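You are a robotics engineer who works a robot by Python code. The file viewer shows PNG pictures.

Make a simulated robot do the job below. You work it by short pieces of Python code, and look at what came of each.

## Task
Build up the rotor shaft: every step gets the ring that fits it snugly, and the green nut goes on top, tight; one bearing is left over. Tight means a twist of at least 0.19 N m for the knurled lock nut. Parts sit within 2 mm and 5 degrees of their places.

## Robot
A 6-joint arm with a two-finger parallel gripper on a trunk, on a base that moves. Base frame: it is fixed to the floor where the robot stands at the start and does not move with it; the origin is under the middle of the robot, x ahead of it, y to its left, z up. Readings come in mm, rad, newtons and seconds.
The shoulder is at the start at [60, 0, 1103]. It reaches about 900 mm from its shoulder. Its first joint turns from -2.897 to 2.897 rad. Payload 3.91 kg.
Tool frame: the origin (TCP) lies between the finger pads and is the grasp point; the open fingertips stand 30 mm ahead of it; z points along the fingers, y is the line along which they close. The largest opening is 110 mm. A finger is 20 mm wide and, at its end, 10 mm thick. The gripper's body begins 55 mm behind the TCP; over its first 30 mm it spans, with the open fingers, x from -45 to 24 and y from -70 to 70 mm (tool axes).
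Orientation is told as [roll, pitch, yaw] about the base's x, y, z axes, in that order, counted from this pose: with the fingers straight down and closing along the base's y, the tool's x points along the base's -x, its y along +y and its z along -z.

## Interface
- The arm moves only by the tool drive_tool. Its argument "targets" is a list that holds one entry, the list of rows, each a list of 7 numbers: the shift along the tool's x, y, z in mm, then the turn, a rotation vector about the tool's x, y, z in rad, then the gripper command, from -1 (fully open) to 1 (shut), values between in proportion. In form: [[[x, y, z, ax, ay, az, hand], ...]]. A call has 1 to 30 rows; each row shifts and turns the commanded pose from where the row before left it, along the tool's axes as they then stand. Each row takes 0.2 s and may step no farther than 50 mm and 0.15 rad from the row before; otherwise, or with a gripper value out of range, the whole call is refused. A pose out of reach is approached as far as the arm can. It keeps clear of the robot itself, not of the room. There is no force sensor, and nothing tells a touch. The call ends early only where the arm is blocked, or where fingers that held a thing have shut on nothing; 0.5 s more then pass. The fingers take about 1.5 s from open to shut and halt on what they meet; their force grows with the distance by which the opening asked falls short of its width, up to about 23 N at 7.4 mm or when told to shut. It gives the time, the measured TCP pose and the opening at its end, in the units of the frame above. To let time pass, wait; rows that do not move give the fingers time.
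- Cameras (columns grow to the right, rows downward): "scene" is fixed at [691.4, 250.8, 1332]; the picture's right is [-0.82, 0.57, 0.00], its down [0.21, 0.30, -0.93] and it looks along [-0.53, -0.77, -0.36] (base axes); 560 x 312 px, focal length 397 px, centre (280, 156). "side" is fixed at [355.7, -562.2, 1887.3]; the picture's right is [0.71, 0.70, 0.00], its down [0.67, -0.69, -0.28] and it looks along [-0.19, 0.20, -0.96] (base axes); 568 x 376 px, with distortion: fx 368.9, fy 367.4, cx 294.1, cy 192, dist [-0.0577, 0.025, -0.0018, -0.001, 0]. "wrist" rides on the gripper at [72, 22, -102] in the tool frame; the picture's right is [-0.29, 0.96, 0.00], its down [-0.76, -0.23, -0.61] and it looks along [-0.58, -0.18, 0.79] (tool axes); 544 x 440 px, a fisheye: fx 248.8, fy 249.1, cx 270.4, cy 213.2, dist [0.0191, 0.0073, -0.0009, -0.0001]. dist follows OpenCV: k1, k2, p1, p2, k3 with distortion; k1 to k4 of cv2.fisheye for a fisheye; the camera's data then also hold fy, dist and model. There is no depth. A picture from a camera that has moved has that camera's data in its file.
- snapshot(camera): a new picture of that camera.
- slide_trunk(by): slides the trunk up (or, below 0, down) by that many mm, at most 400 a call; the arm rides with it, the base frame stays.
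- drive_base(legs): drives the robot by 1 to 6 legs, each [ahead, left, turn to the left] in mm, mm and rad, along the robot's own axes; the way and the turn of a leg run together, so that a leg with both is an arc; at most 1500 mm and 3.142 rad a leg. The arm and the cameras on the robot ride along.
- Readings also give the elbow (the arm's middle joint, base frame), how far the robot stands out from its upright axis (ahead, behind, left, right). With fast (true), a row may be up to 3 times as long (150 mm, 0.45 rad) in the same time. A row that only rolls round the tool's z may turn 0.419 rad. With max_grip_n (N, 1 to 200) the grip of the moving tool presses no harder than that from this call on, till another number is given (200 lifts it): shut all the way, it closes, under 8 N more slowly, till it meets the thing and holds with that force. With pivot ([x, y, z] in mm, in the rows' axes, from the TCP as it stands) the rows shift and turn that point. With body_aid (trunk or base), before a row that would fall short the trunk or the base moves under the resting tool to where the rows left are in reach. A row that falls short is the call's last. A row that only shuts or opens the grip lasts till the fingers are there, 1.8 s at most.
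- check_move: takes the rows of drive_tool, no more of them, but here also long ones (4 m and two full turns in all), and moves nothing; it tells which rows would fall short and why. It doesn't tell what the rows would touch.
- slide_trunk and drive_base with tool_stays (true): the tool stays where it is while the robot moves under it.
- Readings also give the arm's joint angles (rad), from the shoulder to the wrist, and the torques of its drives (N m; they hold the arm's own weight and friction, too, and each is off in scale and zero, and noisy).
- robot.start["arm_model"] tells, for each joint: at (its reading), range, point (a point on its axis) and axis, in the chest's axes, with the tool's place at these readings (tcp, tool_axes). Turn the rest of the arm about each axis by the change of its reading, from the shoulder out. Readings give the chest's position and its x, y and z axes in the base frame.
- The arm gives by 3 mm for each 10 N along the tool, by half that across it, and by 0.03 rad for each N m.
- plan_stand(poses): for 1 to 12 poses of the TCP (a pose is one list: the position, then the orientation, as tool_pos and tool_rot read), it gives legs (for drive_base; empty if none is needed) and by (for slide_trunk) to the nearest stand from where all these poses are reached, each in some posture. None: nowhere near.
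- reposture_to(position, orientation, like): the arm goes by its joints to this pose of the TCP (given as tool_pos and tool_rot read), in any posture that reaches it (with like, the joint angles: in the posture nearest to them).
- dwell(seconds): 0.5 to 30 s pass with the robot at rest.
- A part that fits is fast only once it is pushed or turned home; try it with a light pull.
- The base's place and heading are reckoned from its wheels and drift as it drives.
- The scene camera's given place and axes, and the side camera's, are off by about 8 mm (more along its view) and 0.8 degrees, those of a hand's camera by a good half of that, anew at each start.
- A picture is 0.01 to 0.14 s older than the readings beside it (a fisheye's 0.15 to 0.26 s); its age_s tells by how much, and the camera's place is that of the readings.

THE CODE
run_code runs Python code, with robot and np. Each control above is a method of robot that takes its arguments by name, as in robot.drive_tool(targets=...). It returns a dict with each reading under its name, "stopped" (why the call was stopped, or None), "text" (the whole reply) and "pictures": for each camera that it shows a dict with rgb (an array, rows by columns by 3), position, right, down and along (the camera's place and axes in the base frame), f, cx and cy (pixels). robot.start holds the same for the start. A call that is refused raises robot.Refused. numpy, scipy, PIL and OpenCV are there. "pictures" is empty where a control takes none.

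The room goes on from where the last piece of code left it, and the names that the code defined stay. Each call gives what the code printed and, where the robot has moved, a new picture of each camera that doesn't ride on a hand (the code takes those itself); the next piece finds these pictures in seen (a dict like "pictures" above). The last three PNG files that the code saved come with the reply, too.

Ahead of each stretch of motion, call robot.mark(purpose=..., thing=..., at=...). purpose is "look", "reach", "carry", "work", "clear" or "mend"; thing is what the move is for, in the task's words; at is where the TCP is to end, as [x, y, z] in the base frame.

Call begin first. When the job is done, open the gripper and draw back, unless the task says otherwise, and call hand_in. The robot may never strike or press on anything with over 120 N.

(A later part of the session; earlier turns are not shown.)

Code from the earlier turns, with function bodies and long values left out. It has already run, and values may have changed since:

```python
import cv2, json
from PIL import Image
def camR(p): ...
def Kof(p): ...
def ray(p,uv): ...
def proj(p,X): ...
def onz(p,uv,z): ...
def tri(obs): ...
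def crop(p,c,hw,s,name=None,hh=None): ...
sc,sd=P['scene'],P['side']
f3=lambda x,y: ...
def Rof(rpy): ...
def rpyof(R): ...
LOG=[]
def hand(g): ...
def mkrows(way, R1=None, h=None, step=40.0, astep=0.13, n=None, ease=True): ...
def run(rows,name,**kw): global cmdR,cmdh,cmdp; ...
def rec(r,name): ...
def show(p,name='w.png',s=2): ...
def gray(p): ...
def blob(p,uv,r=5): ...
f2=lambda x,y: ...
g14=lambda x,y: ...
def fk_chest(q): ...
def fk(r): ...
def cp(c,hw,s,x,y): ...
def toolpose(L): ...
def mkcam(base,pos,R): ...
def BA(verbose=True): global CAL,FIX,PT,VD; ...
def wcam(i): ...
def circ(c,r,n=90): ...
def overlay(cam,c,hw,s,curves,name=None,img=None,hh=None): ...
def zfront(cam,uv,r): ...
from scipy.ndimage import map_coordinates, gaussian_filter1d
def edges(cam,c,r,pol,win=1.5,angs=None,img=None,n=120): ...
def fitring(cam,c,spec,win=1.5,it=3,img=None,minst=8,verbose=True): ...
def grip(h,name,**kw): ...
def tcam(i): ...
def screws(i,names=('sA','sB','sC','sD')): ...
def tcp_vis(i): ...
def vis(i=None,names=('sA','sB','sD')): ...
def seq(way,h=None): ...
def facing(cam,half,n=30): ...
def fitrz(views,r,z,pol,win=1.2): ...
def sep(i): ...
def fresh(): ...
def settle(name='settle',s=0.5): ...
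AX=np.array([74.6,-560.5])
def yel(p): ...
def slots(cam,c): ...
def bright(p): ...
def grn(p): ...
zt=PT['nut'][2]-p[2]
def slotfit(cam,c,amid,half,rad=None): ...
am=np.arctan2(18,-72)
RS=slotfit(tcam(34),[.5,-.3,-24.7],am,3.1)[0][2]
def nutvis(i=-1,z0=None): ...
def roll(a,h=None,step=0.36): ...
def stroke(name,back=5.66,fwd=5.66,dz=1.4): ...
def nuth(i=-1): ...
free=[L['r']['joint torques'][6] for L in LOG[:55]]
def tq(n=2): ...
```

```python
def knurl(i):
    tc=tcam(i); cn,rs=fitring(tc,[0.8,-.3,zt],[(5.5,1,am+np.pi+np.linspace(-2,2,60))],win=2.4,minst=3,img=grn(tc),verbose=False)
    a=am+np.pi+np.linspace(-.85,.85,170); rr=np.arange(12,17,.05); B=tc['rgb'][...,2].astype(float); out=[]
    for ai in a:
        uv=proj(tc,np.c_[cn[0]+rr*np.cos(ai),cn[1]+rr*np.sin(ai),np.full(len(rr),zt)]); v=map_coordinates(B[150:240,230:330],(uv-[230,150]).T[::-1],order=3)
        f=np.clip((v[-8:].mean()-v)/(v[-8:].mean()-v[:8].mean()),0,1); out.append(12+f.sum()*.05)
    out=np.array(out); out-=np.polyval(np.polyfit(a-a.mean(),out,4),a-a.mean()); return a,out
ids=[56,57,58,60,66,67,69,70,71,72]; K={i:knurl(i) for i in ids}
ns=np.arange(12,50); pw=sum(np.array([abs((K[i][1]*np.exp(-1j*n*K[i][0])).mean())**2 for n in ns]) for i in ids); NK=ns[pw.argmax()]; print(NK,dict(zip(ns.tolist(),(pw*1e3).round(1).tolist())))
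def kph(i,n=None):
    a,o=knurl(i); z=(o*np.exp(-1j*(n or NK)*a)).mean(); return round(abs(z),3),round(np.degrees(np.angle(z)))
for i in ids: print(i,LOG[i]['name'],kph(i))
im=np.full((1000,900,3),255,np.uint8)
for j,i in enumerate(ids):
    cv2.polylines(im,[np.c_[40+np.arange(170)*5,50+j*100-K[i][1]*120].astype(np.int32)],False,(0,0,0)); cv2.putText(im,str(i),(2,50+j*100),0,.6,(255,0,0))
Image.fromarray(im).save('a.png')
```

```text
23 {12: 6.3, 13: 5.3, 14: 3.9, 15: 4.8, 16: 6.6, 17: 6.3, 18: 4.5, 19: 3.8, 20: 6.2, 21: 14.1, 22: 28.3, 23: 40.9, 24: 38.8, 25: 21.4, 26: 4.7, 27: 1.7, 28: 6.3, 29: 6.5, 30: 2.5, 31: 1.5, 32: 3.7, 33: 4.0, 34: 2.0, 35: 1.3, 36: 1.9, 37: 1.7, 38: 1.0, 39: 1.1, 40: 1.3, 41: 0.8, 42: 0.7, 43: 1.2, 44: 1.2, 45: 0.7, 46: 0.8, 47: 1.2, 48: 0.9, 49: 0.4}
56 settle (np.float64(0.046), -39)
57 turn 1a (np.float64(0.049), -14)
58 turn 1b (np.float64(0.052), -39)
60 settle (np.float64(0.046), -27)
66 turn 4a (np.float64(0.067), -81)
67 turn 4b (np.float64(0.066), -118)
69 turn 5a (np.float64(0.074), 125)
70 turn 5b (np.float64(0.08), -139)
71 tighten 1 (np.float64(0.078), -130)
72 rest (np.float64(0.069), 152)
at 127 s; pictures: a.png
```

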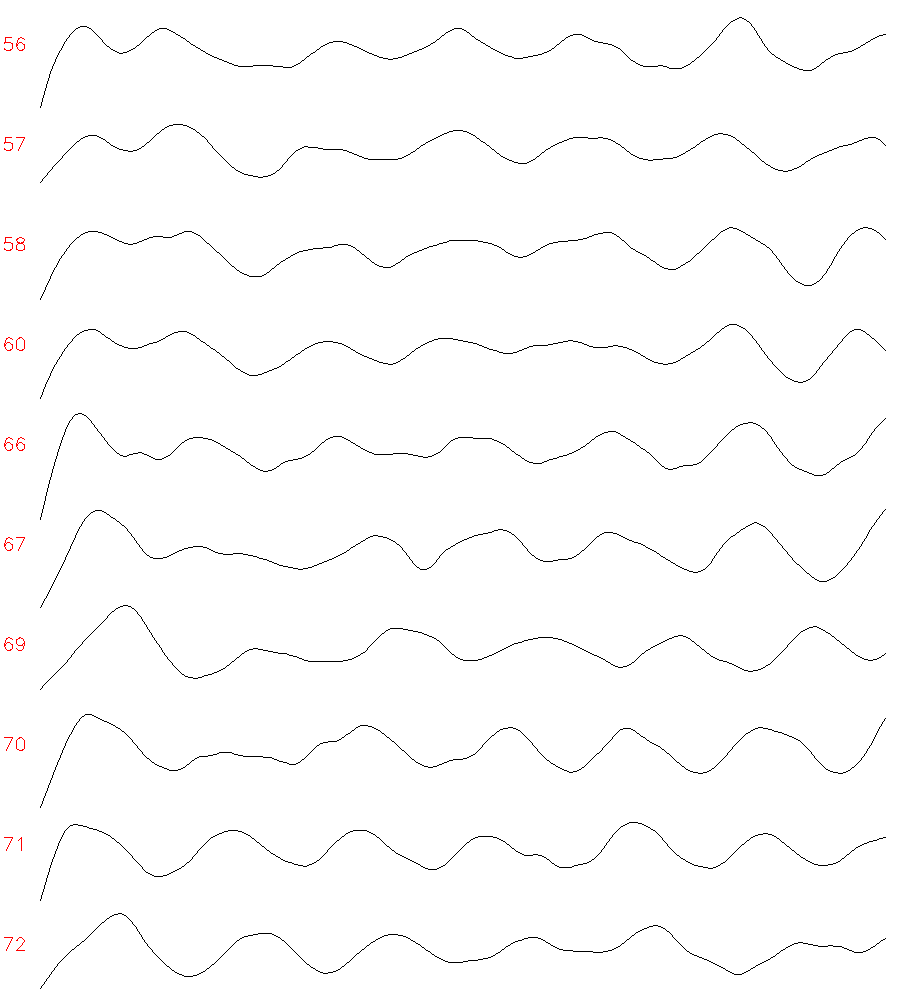

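```python
def nutang(i):
    tc=tcam(i); p,R=toolpose(LOG[i]); d=slotfit(tc,[.5,0,944.5-p[2]],am+.15,1.15,RS)[0]
    yaw=rpyof(R)[2]; ref=1.269+0.057
    lag=(ref-d[3]-yaw+0.02)%(2*np.pi/36)-0.02
    a,o=knurl(i); a,o=a[25:],o[25:]; ph=-np.angle((o*np.exp(-24j*a)).mean())/24
    return 'lag %.1f  in hand %.1f  in room %.1f (deg, mod 15)'%(np.degrees(lag),np.degrees(ph)%15,np.degrees(ph+yaw+lag)%15)
for i in [56,57,58,60,61,62,63,64,65,66,67,68,69,70,71,72]: print(i,LOG[i]['name'],nutang(i))
```

```text
56 settle lag -0.0  in hand 1.3  in room 14.1 (deg, mod 15)
57 turn 1a lag 1.9  in hand 0.1  in room 4.6 (deg, mod 15)
58 turn 1b lag 1.9  in hand 1.3  in room 7.2 (deg, mod 15)
60 settle lag 0.1  in hand 0.7  in room 4.5 (deg, mod 15)
61 turn 2 back lag 7.3  in hand 8.7  in room 14.0 (deg, mod 15)
62 turn 2 lag 4.4  in hand 5.9  in room 13.6 (deg, mod 15)
63 turn 3 back lag 7.8  in hand 14.2  in room 4.7 (deg, mod 15)
64 turn 3 lag 5.4  in hand 10.7  in room 4.5 (deg, mod 15)
65 turn 4a back lag 8.2  in hand 3.2  in room 9.1 (deg, mod 15)
66 turn 4a lag 4.7  in hand 2.9  in room 2.3 (deg, mod 15)
67 turn 4b lag 1.6  in hand 4.4  in room 9.3 (deg, mod 15)
68 turn 5a back lag -0.4  in hand 9.5  in room 6.7 (deg, mod 15)
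69 turn 5a lag 1.4  in hand 10.0  in room 0.1 (deg, mod 15)
70 turn 5b lag 3.0  in hand 5.5  in room 7.5 (deg, mod 15)
71 tighten 1 lag 3.0  in hand 5.0  in room 8.2 (deg, mod 15)
72 rest lag -0.1  in hand 8.2  in room 8.3 (deg, mod 15)
at 127 s; pictures: none, as the robot has not moved
```

```python
import io,contextlib
res=[]
for k in range(8):
    with contextlib.redirect_stdout(io.StringIO()): run(roll(0.065,1),'tighten s%d'%k)
    r=LOG[-1]['r']; res.append(r['joint torques'][6])
    print(k,r['t'],r['joint angles'][6],r['finger_gap'],r['joint torques'],nutang(-1))
print(np.array(res)-np.mean(free),np.mean(res)-np.mean(free)); nutvis(); print(nuth())
```

```text
0 127.4 0.609 28.5 [-0.69, -21.76, 0.25, -7.79, 0.2, 0.13, 0.32] lag 1.6  in hand 9.5  in room 7.8 (deg, mod 15)
1 127.9 0.675 28.6 [-0.68, -21.68, 0.31, -7.75, 0.2, 0.08, 0.28] lag 1.8  in hand 13.0  in room 7.6 (deg, mod 15)
2 128.4 0.744 28.6 [-0.73, -21.67, 0.57, -7.66, 0.15, 0.12, 0.21] lag 1.8  in hand 2.3  in room 8.0 (deg, mod 15)
3 128.8 0.801 28.6 [-0.23, -22.89, 0.6, -8.24, 0.09, 0.04, 0.2] lag 2.7  in hand 4.5  in room 7.8 (deg, mod 15)
4 129.4 0.866 28.5 [-1.09, -23.11, 0.53, -8.23, 0.05, 0.08, 0.28] lag 0.5  in hand 10.7  in room 7.9 (deg, mod 15)
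5 130.1 0.932 28.7 [-0.78, -23.35, 0.44, -8.47, 0.15, 0.03, 0.38] lag 0.4  in hand 14.0  in room 7.5 (deg, mod 15)
code44:13: RuntimeWarning: invalid value encountered in divide
  d=np.clip(1-pol(rr,a1*o)/(0.5*pol(rr,(a1+np.pi/n)*o)+0.5*pol(rr,(a1-np.pi/n)*o)),0,1); d=np.clip(d/d.max()-.3,0,.4)
Traceback (most recent call last):
  File "code57", line 7, in <module>
    print(k,r['t'],r['joint angles'][6],r['finger_gap'],r['joint torques'],nutang(-1))
                                                                           ~~~~~~^^^^
  File "code56", line 3, in nutang
    tc=tcam(i); p,R=toolpose(LOG[i]); d=slotfit(tc,[.5,0,944.5-p[2]],am+.15,1.15,RS)[0]
                                        ~~~~~~~^^^^^^^^^^^^^^^^^^^^^^^^^^^^^^^^^^^^^
  File "code44", line 19, in slotfit
    s=least_squares(f,[c[0],c[1],c[2] if rad else 24.8,ph],loss='soft_l1',f_scale=.2); c[:2]=s.x[:2]
ValueError: Residuals are not finite in the initial point.
at 131 s; pictures: scene, side
```

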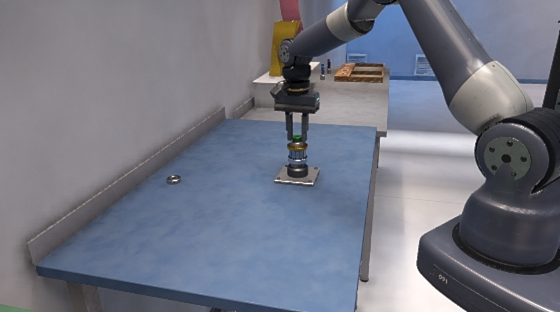

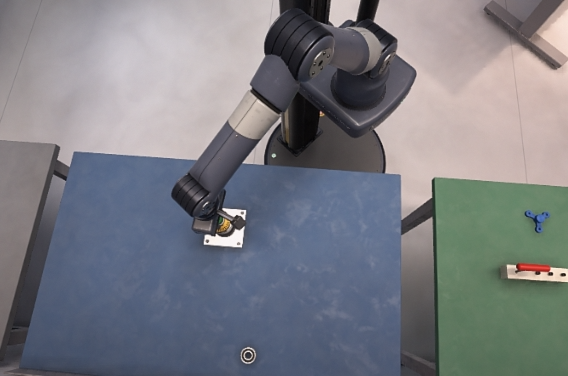

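```python
print(res,np.mean(res)-np.mean(free)); print(LOG[-1]['r']['text'])
for i in range(72,len(LOG)):
    tc=tcam(i); cn,rs=fitring(tc,[2.5,-.3,zt],[(5.5,1,am+np.pi+np.linspace(-2,2,60))],win=2.4,minst=3,img=grn(tc),verbose=False); print(i,cn.round(2),toolpose(LOG[i])[0].round(1))
crop(LOG[-1]['w'],(276,170),60,9,'a.png')
crop(robot.snapshot(camera='scene')['pictures']['scene'],(297,145),24,16,'b.png')
```

```text
[0.32, 0.28, 0.21, 0.2, 0.28, 0.38, 0.28] 0.2094805194805195
t: 130.6
tool_pos: [73.3, -560.4, 989.9]
tool_rot: [-0.002, -0.004, -2.543]
finger_gap: 29.2
joint angles: [1.543, 0.885, 0.0, 1.096, -0.005, 1.161, 1.002]
joint torques: [-1.19, -23.78, 0.27, -7.97, 0.18, -0.06, 0.28]
elbow: [65.6, -264.1, 1355.3]
joints allow a turn about the tool's z of: [1.92, -4.014]
trunk travel left (down, up): [-543.0, 47.0]
robot x, y, heading: [2.4, -0.3, -0.001]
stands out: [296.0, 296.0, 296.0, 620.0]
chest position: [-0.2, -0.6, 1103.8]
chest axes: [[1.0, 0.0, 0.0003], [0.0, 1.0, 0.0009], [-0.0003, -0.0009, 1.0]]
72 [  2.28  -0.39 -21.49] [  74.1 -558.5  990.1]
73 [  2.2   -0.31 -21.49] [  74.4 -558.9  990.5]
74 [  2.46  -0.19 -21.49] [  74.5 -558.8  989.9]
75 [  2.47  -0.28 -21.49] [  74.6 -558.8  990.3]
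76 [  2.94  -0.36 -21.49] [  74.6 -558.7  990.4]
77 [  2.34  -0.31 -21.49] [  74.8 -559.1  990.4]
78 [  2.43  -0.21 -21.49] [  74.4 -559.2  990.2]
79 [  2.67  -0.27 -21.49] [  75.1 -558.7  990.2]
at 131 s; pictures: a.png, b.png
```

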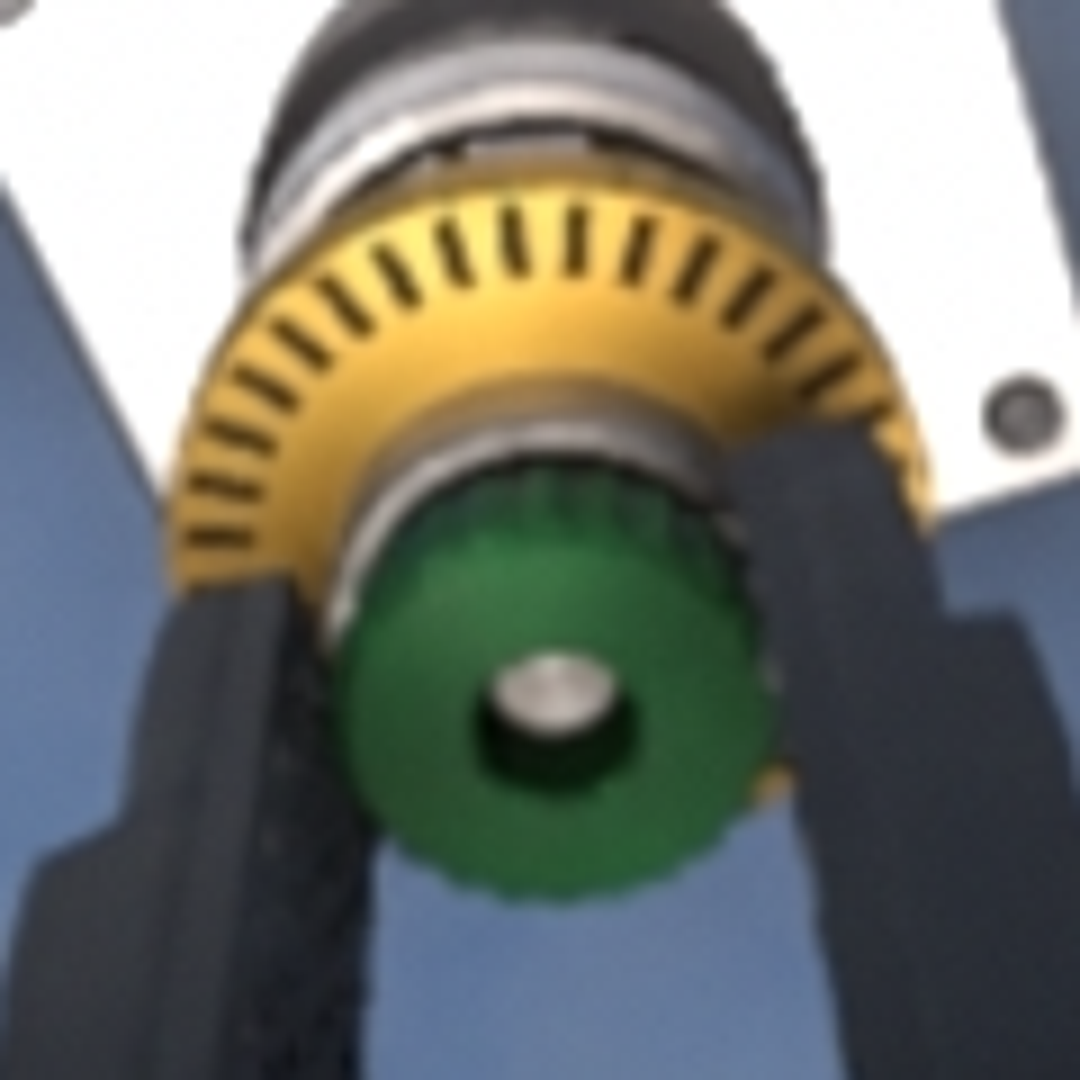

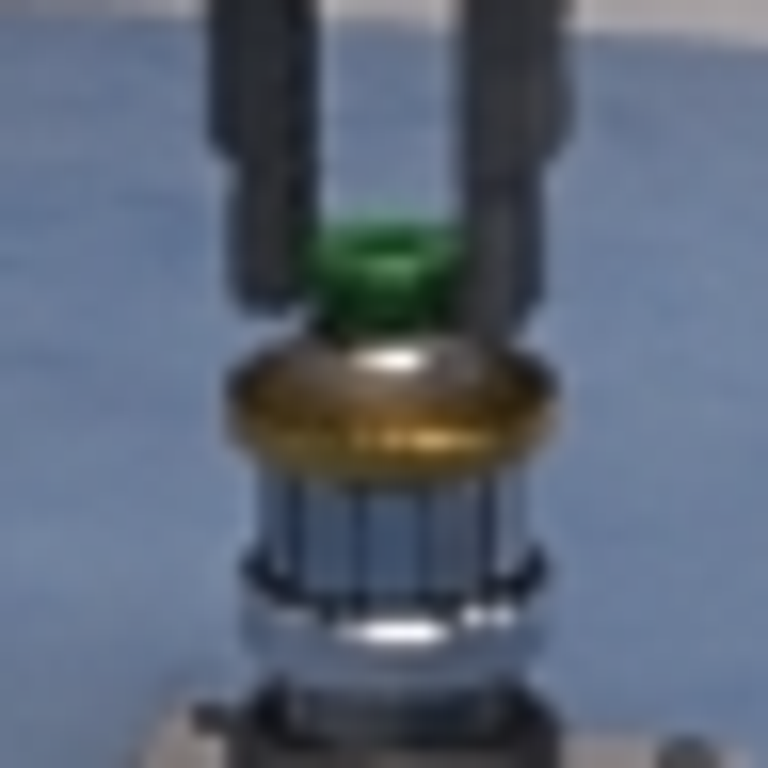

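```python
robot.mark(purpose='clear',thing='green nut',at=[74,-520,1090])
rows=[[0,0,0,0,0,0,hand(48)]]+mkrows([[73.9,-557,1025],[74,-520,1090]],h=-1,step=30)
run(rows,'final clear'); wp=settle(s=1.0); show(wp)
s2=robot.snapshot(camera='scene')['pictures']['scene']; d2=robot.snapshot(camera='side')['pictures']['side']
S=Image.new('RGB',(1344,672)); S.paste(crop(sc,(297,157),28,12),(0,0)); S.paste(crop(s2,(297,157),28,12),(672,0)); S.save('a.png')
S=Image.new('RGB',(1280,640))
for j,d in enumerate([sd,d2]):
    S.paste(crop(d,(225,227),32,5),(320*j,0)); S.paste(crop(d,(248,355),16,10),(320*j,320))
cm=wcam(-1); S.paste(crop(cm,proj(cm,[*AX,940]),53,6),(640,0)); S.save('b.png')
```

```text
80 final clear stopped None t 132.4 gap 109.6
  cmd [  74. -520. 1090.] [ 0.     0.    -2.545]  read [75.6, -522.1, 1088.4] [0.003, -0.003, -2.55]  viacam [  76.  -522.8 1088.1] [ 2.2000e-03 -1.9000e-03 -2.5497e+00]
  q [1.541, 0.672, 0.0, 1.152, 0.0, 1.314, 1.011] tau [-0.58, -20.85, 0.46, -7.84, -0.05, 0.17, 0.1] chest [-0.1, -0.4, 1103.7]
81 settle stopped None t 133.4 gap 109.6
  cmd [  74. -520. 1090.] [ 0.     0.    -2.545]  read [75.7, -522.3, 1088.2] [0.003, -0.002, -2.55]  viacam [  76.  -523.  1087.9] [ 8.0000e-04 -9.0000e-04 -2.5498e+00]
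  q [1.541, 0.674, 0.0, 1.15, 0.0, 1.316, 1.011] tau [-0.39, -20.18, 0.35, -8.3, -0.07, 0.12, 0.06] chest [-0.1, -0.5, 1103.8]
at 133 s; pictures: scene, side, w.png, a.png, b.png
```

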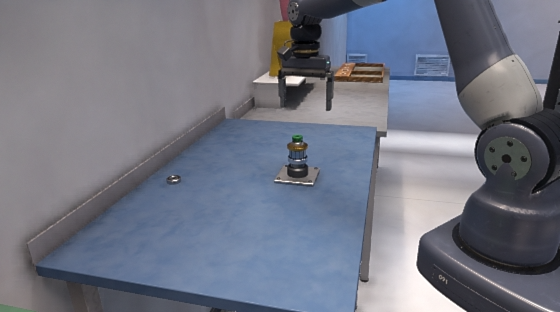

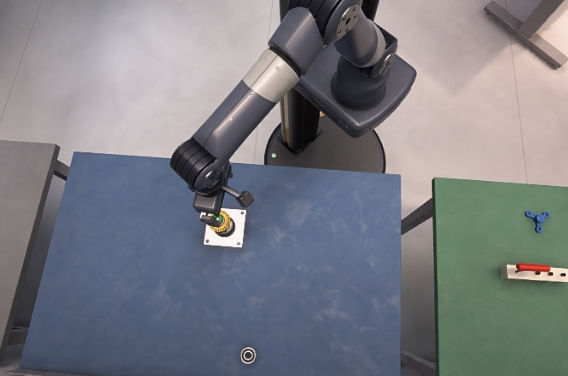

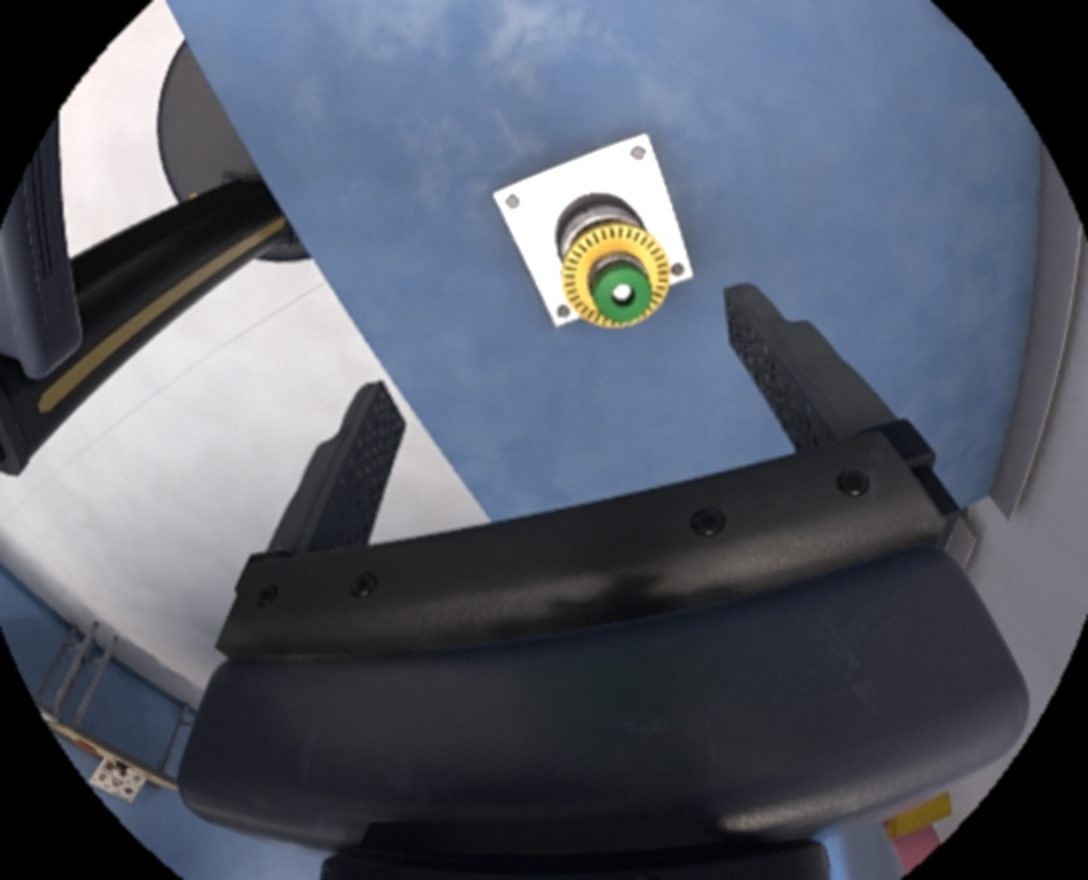

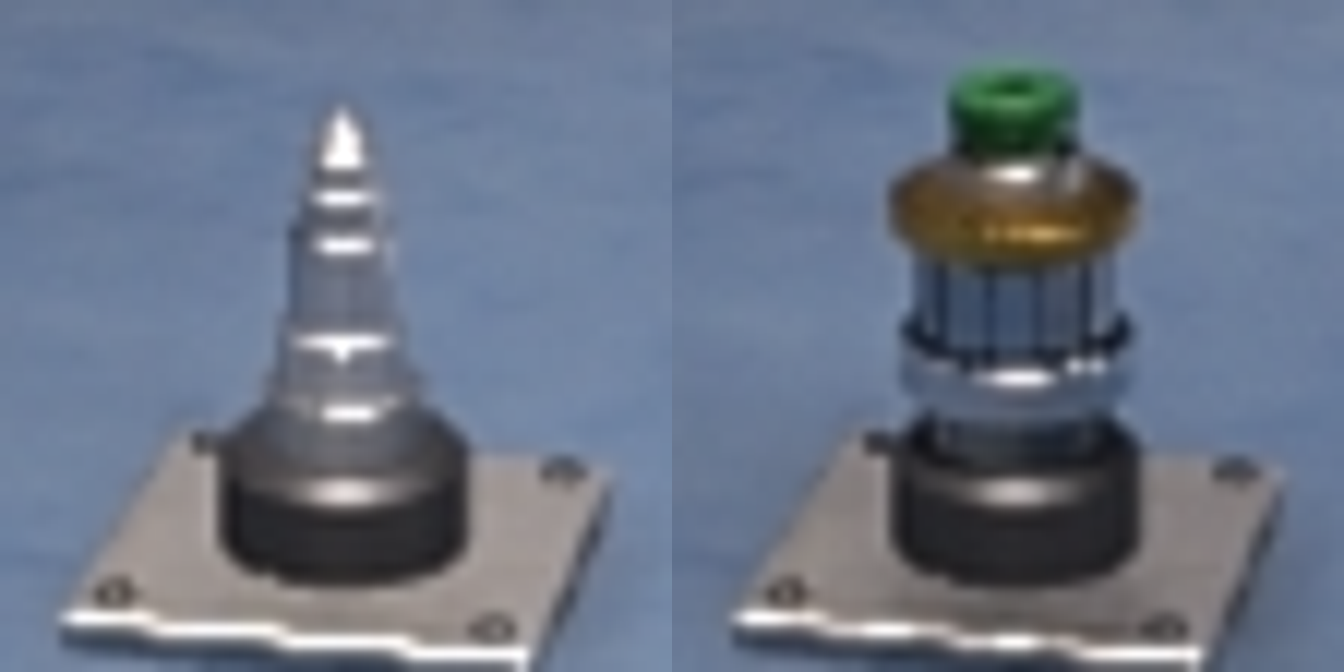

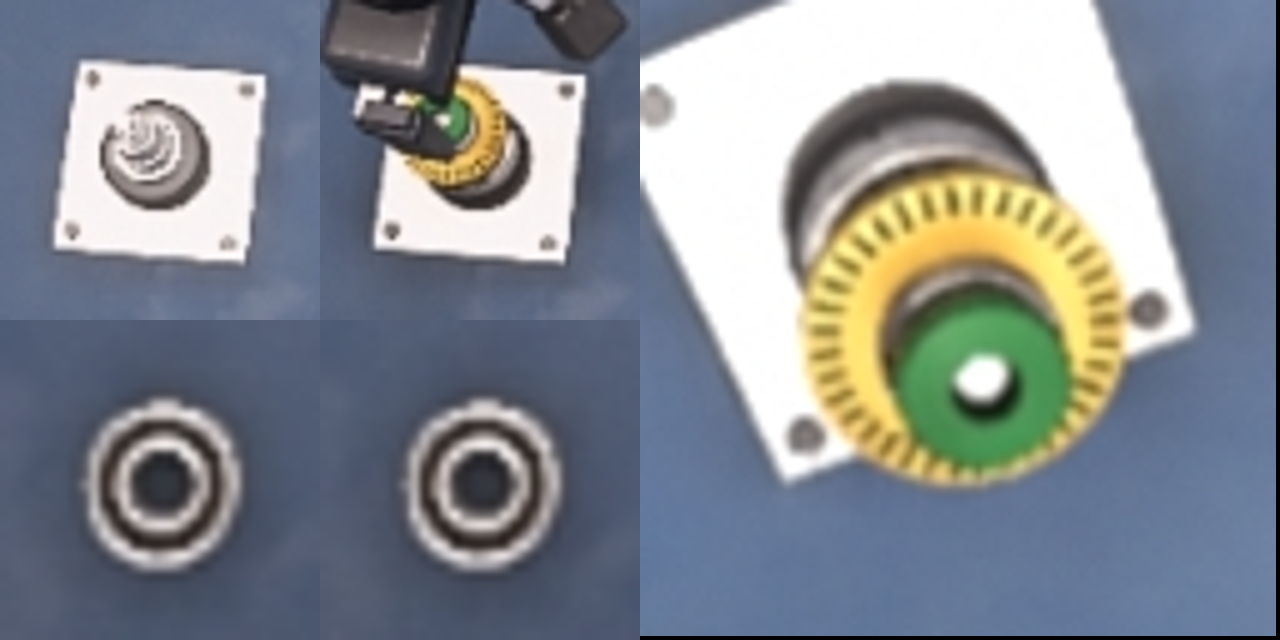

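Request:
hand_in()

```text
Handed in.
```

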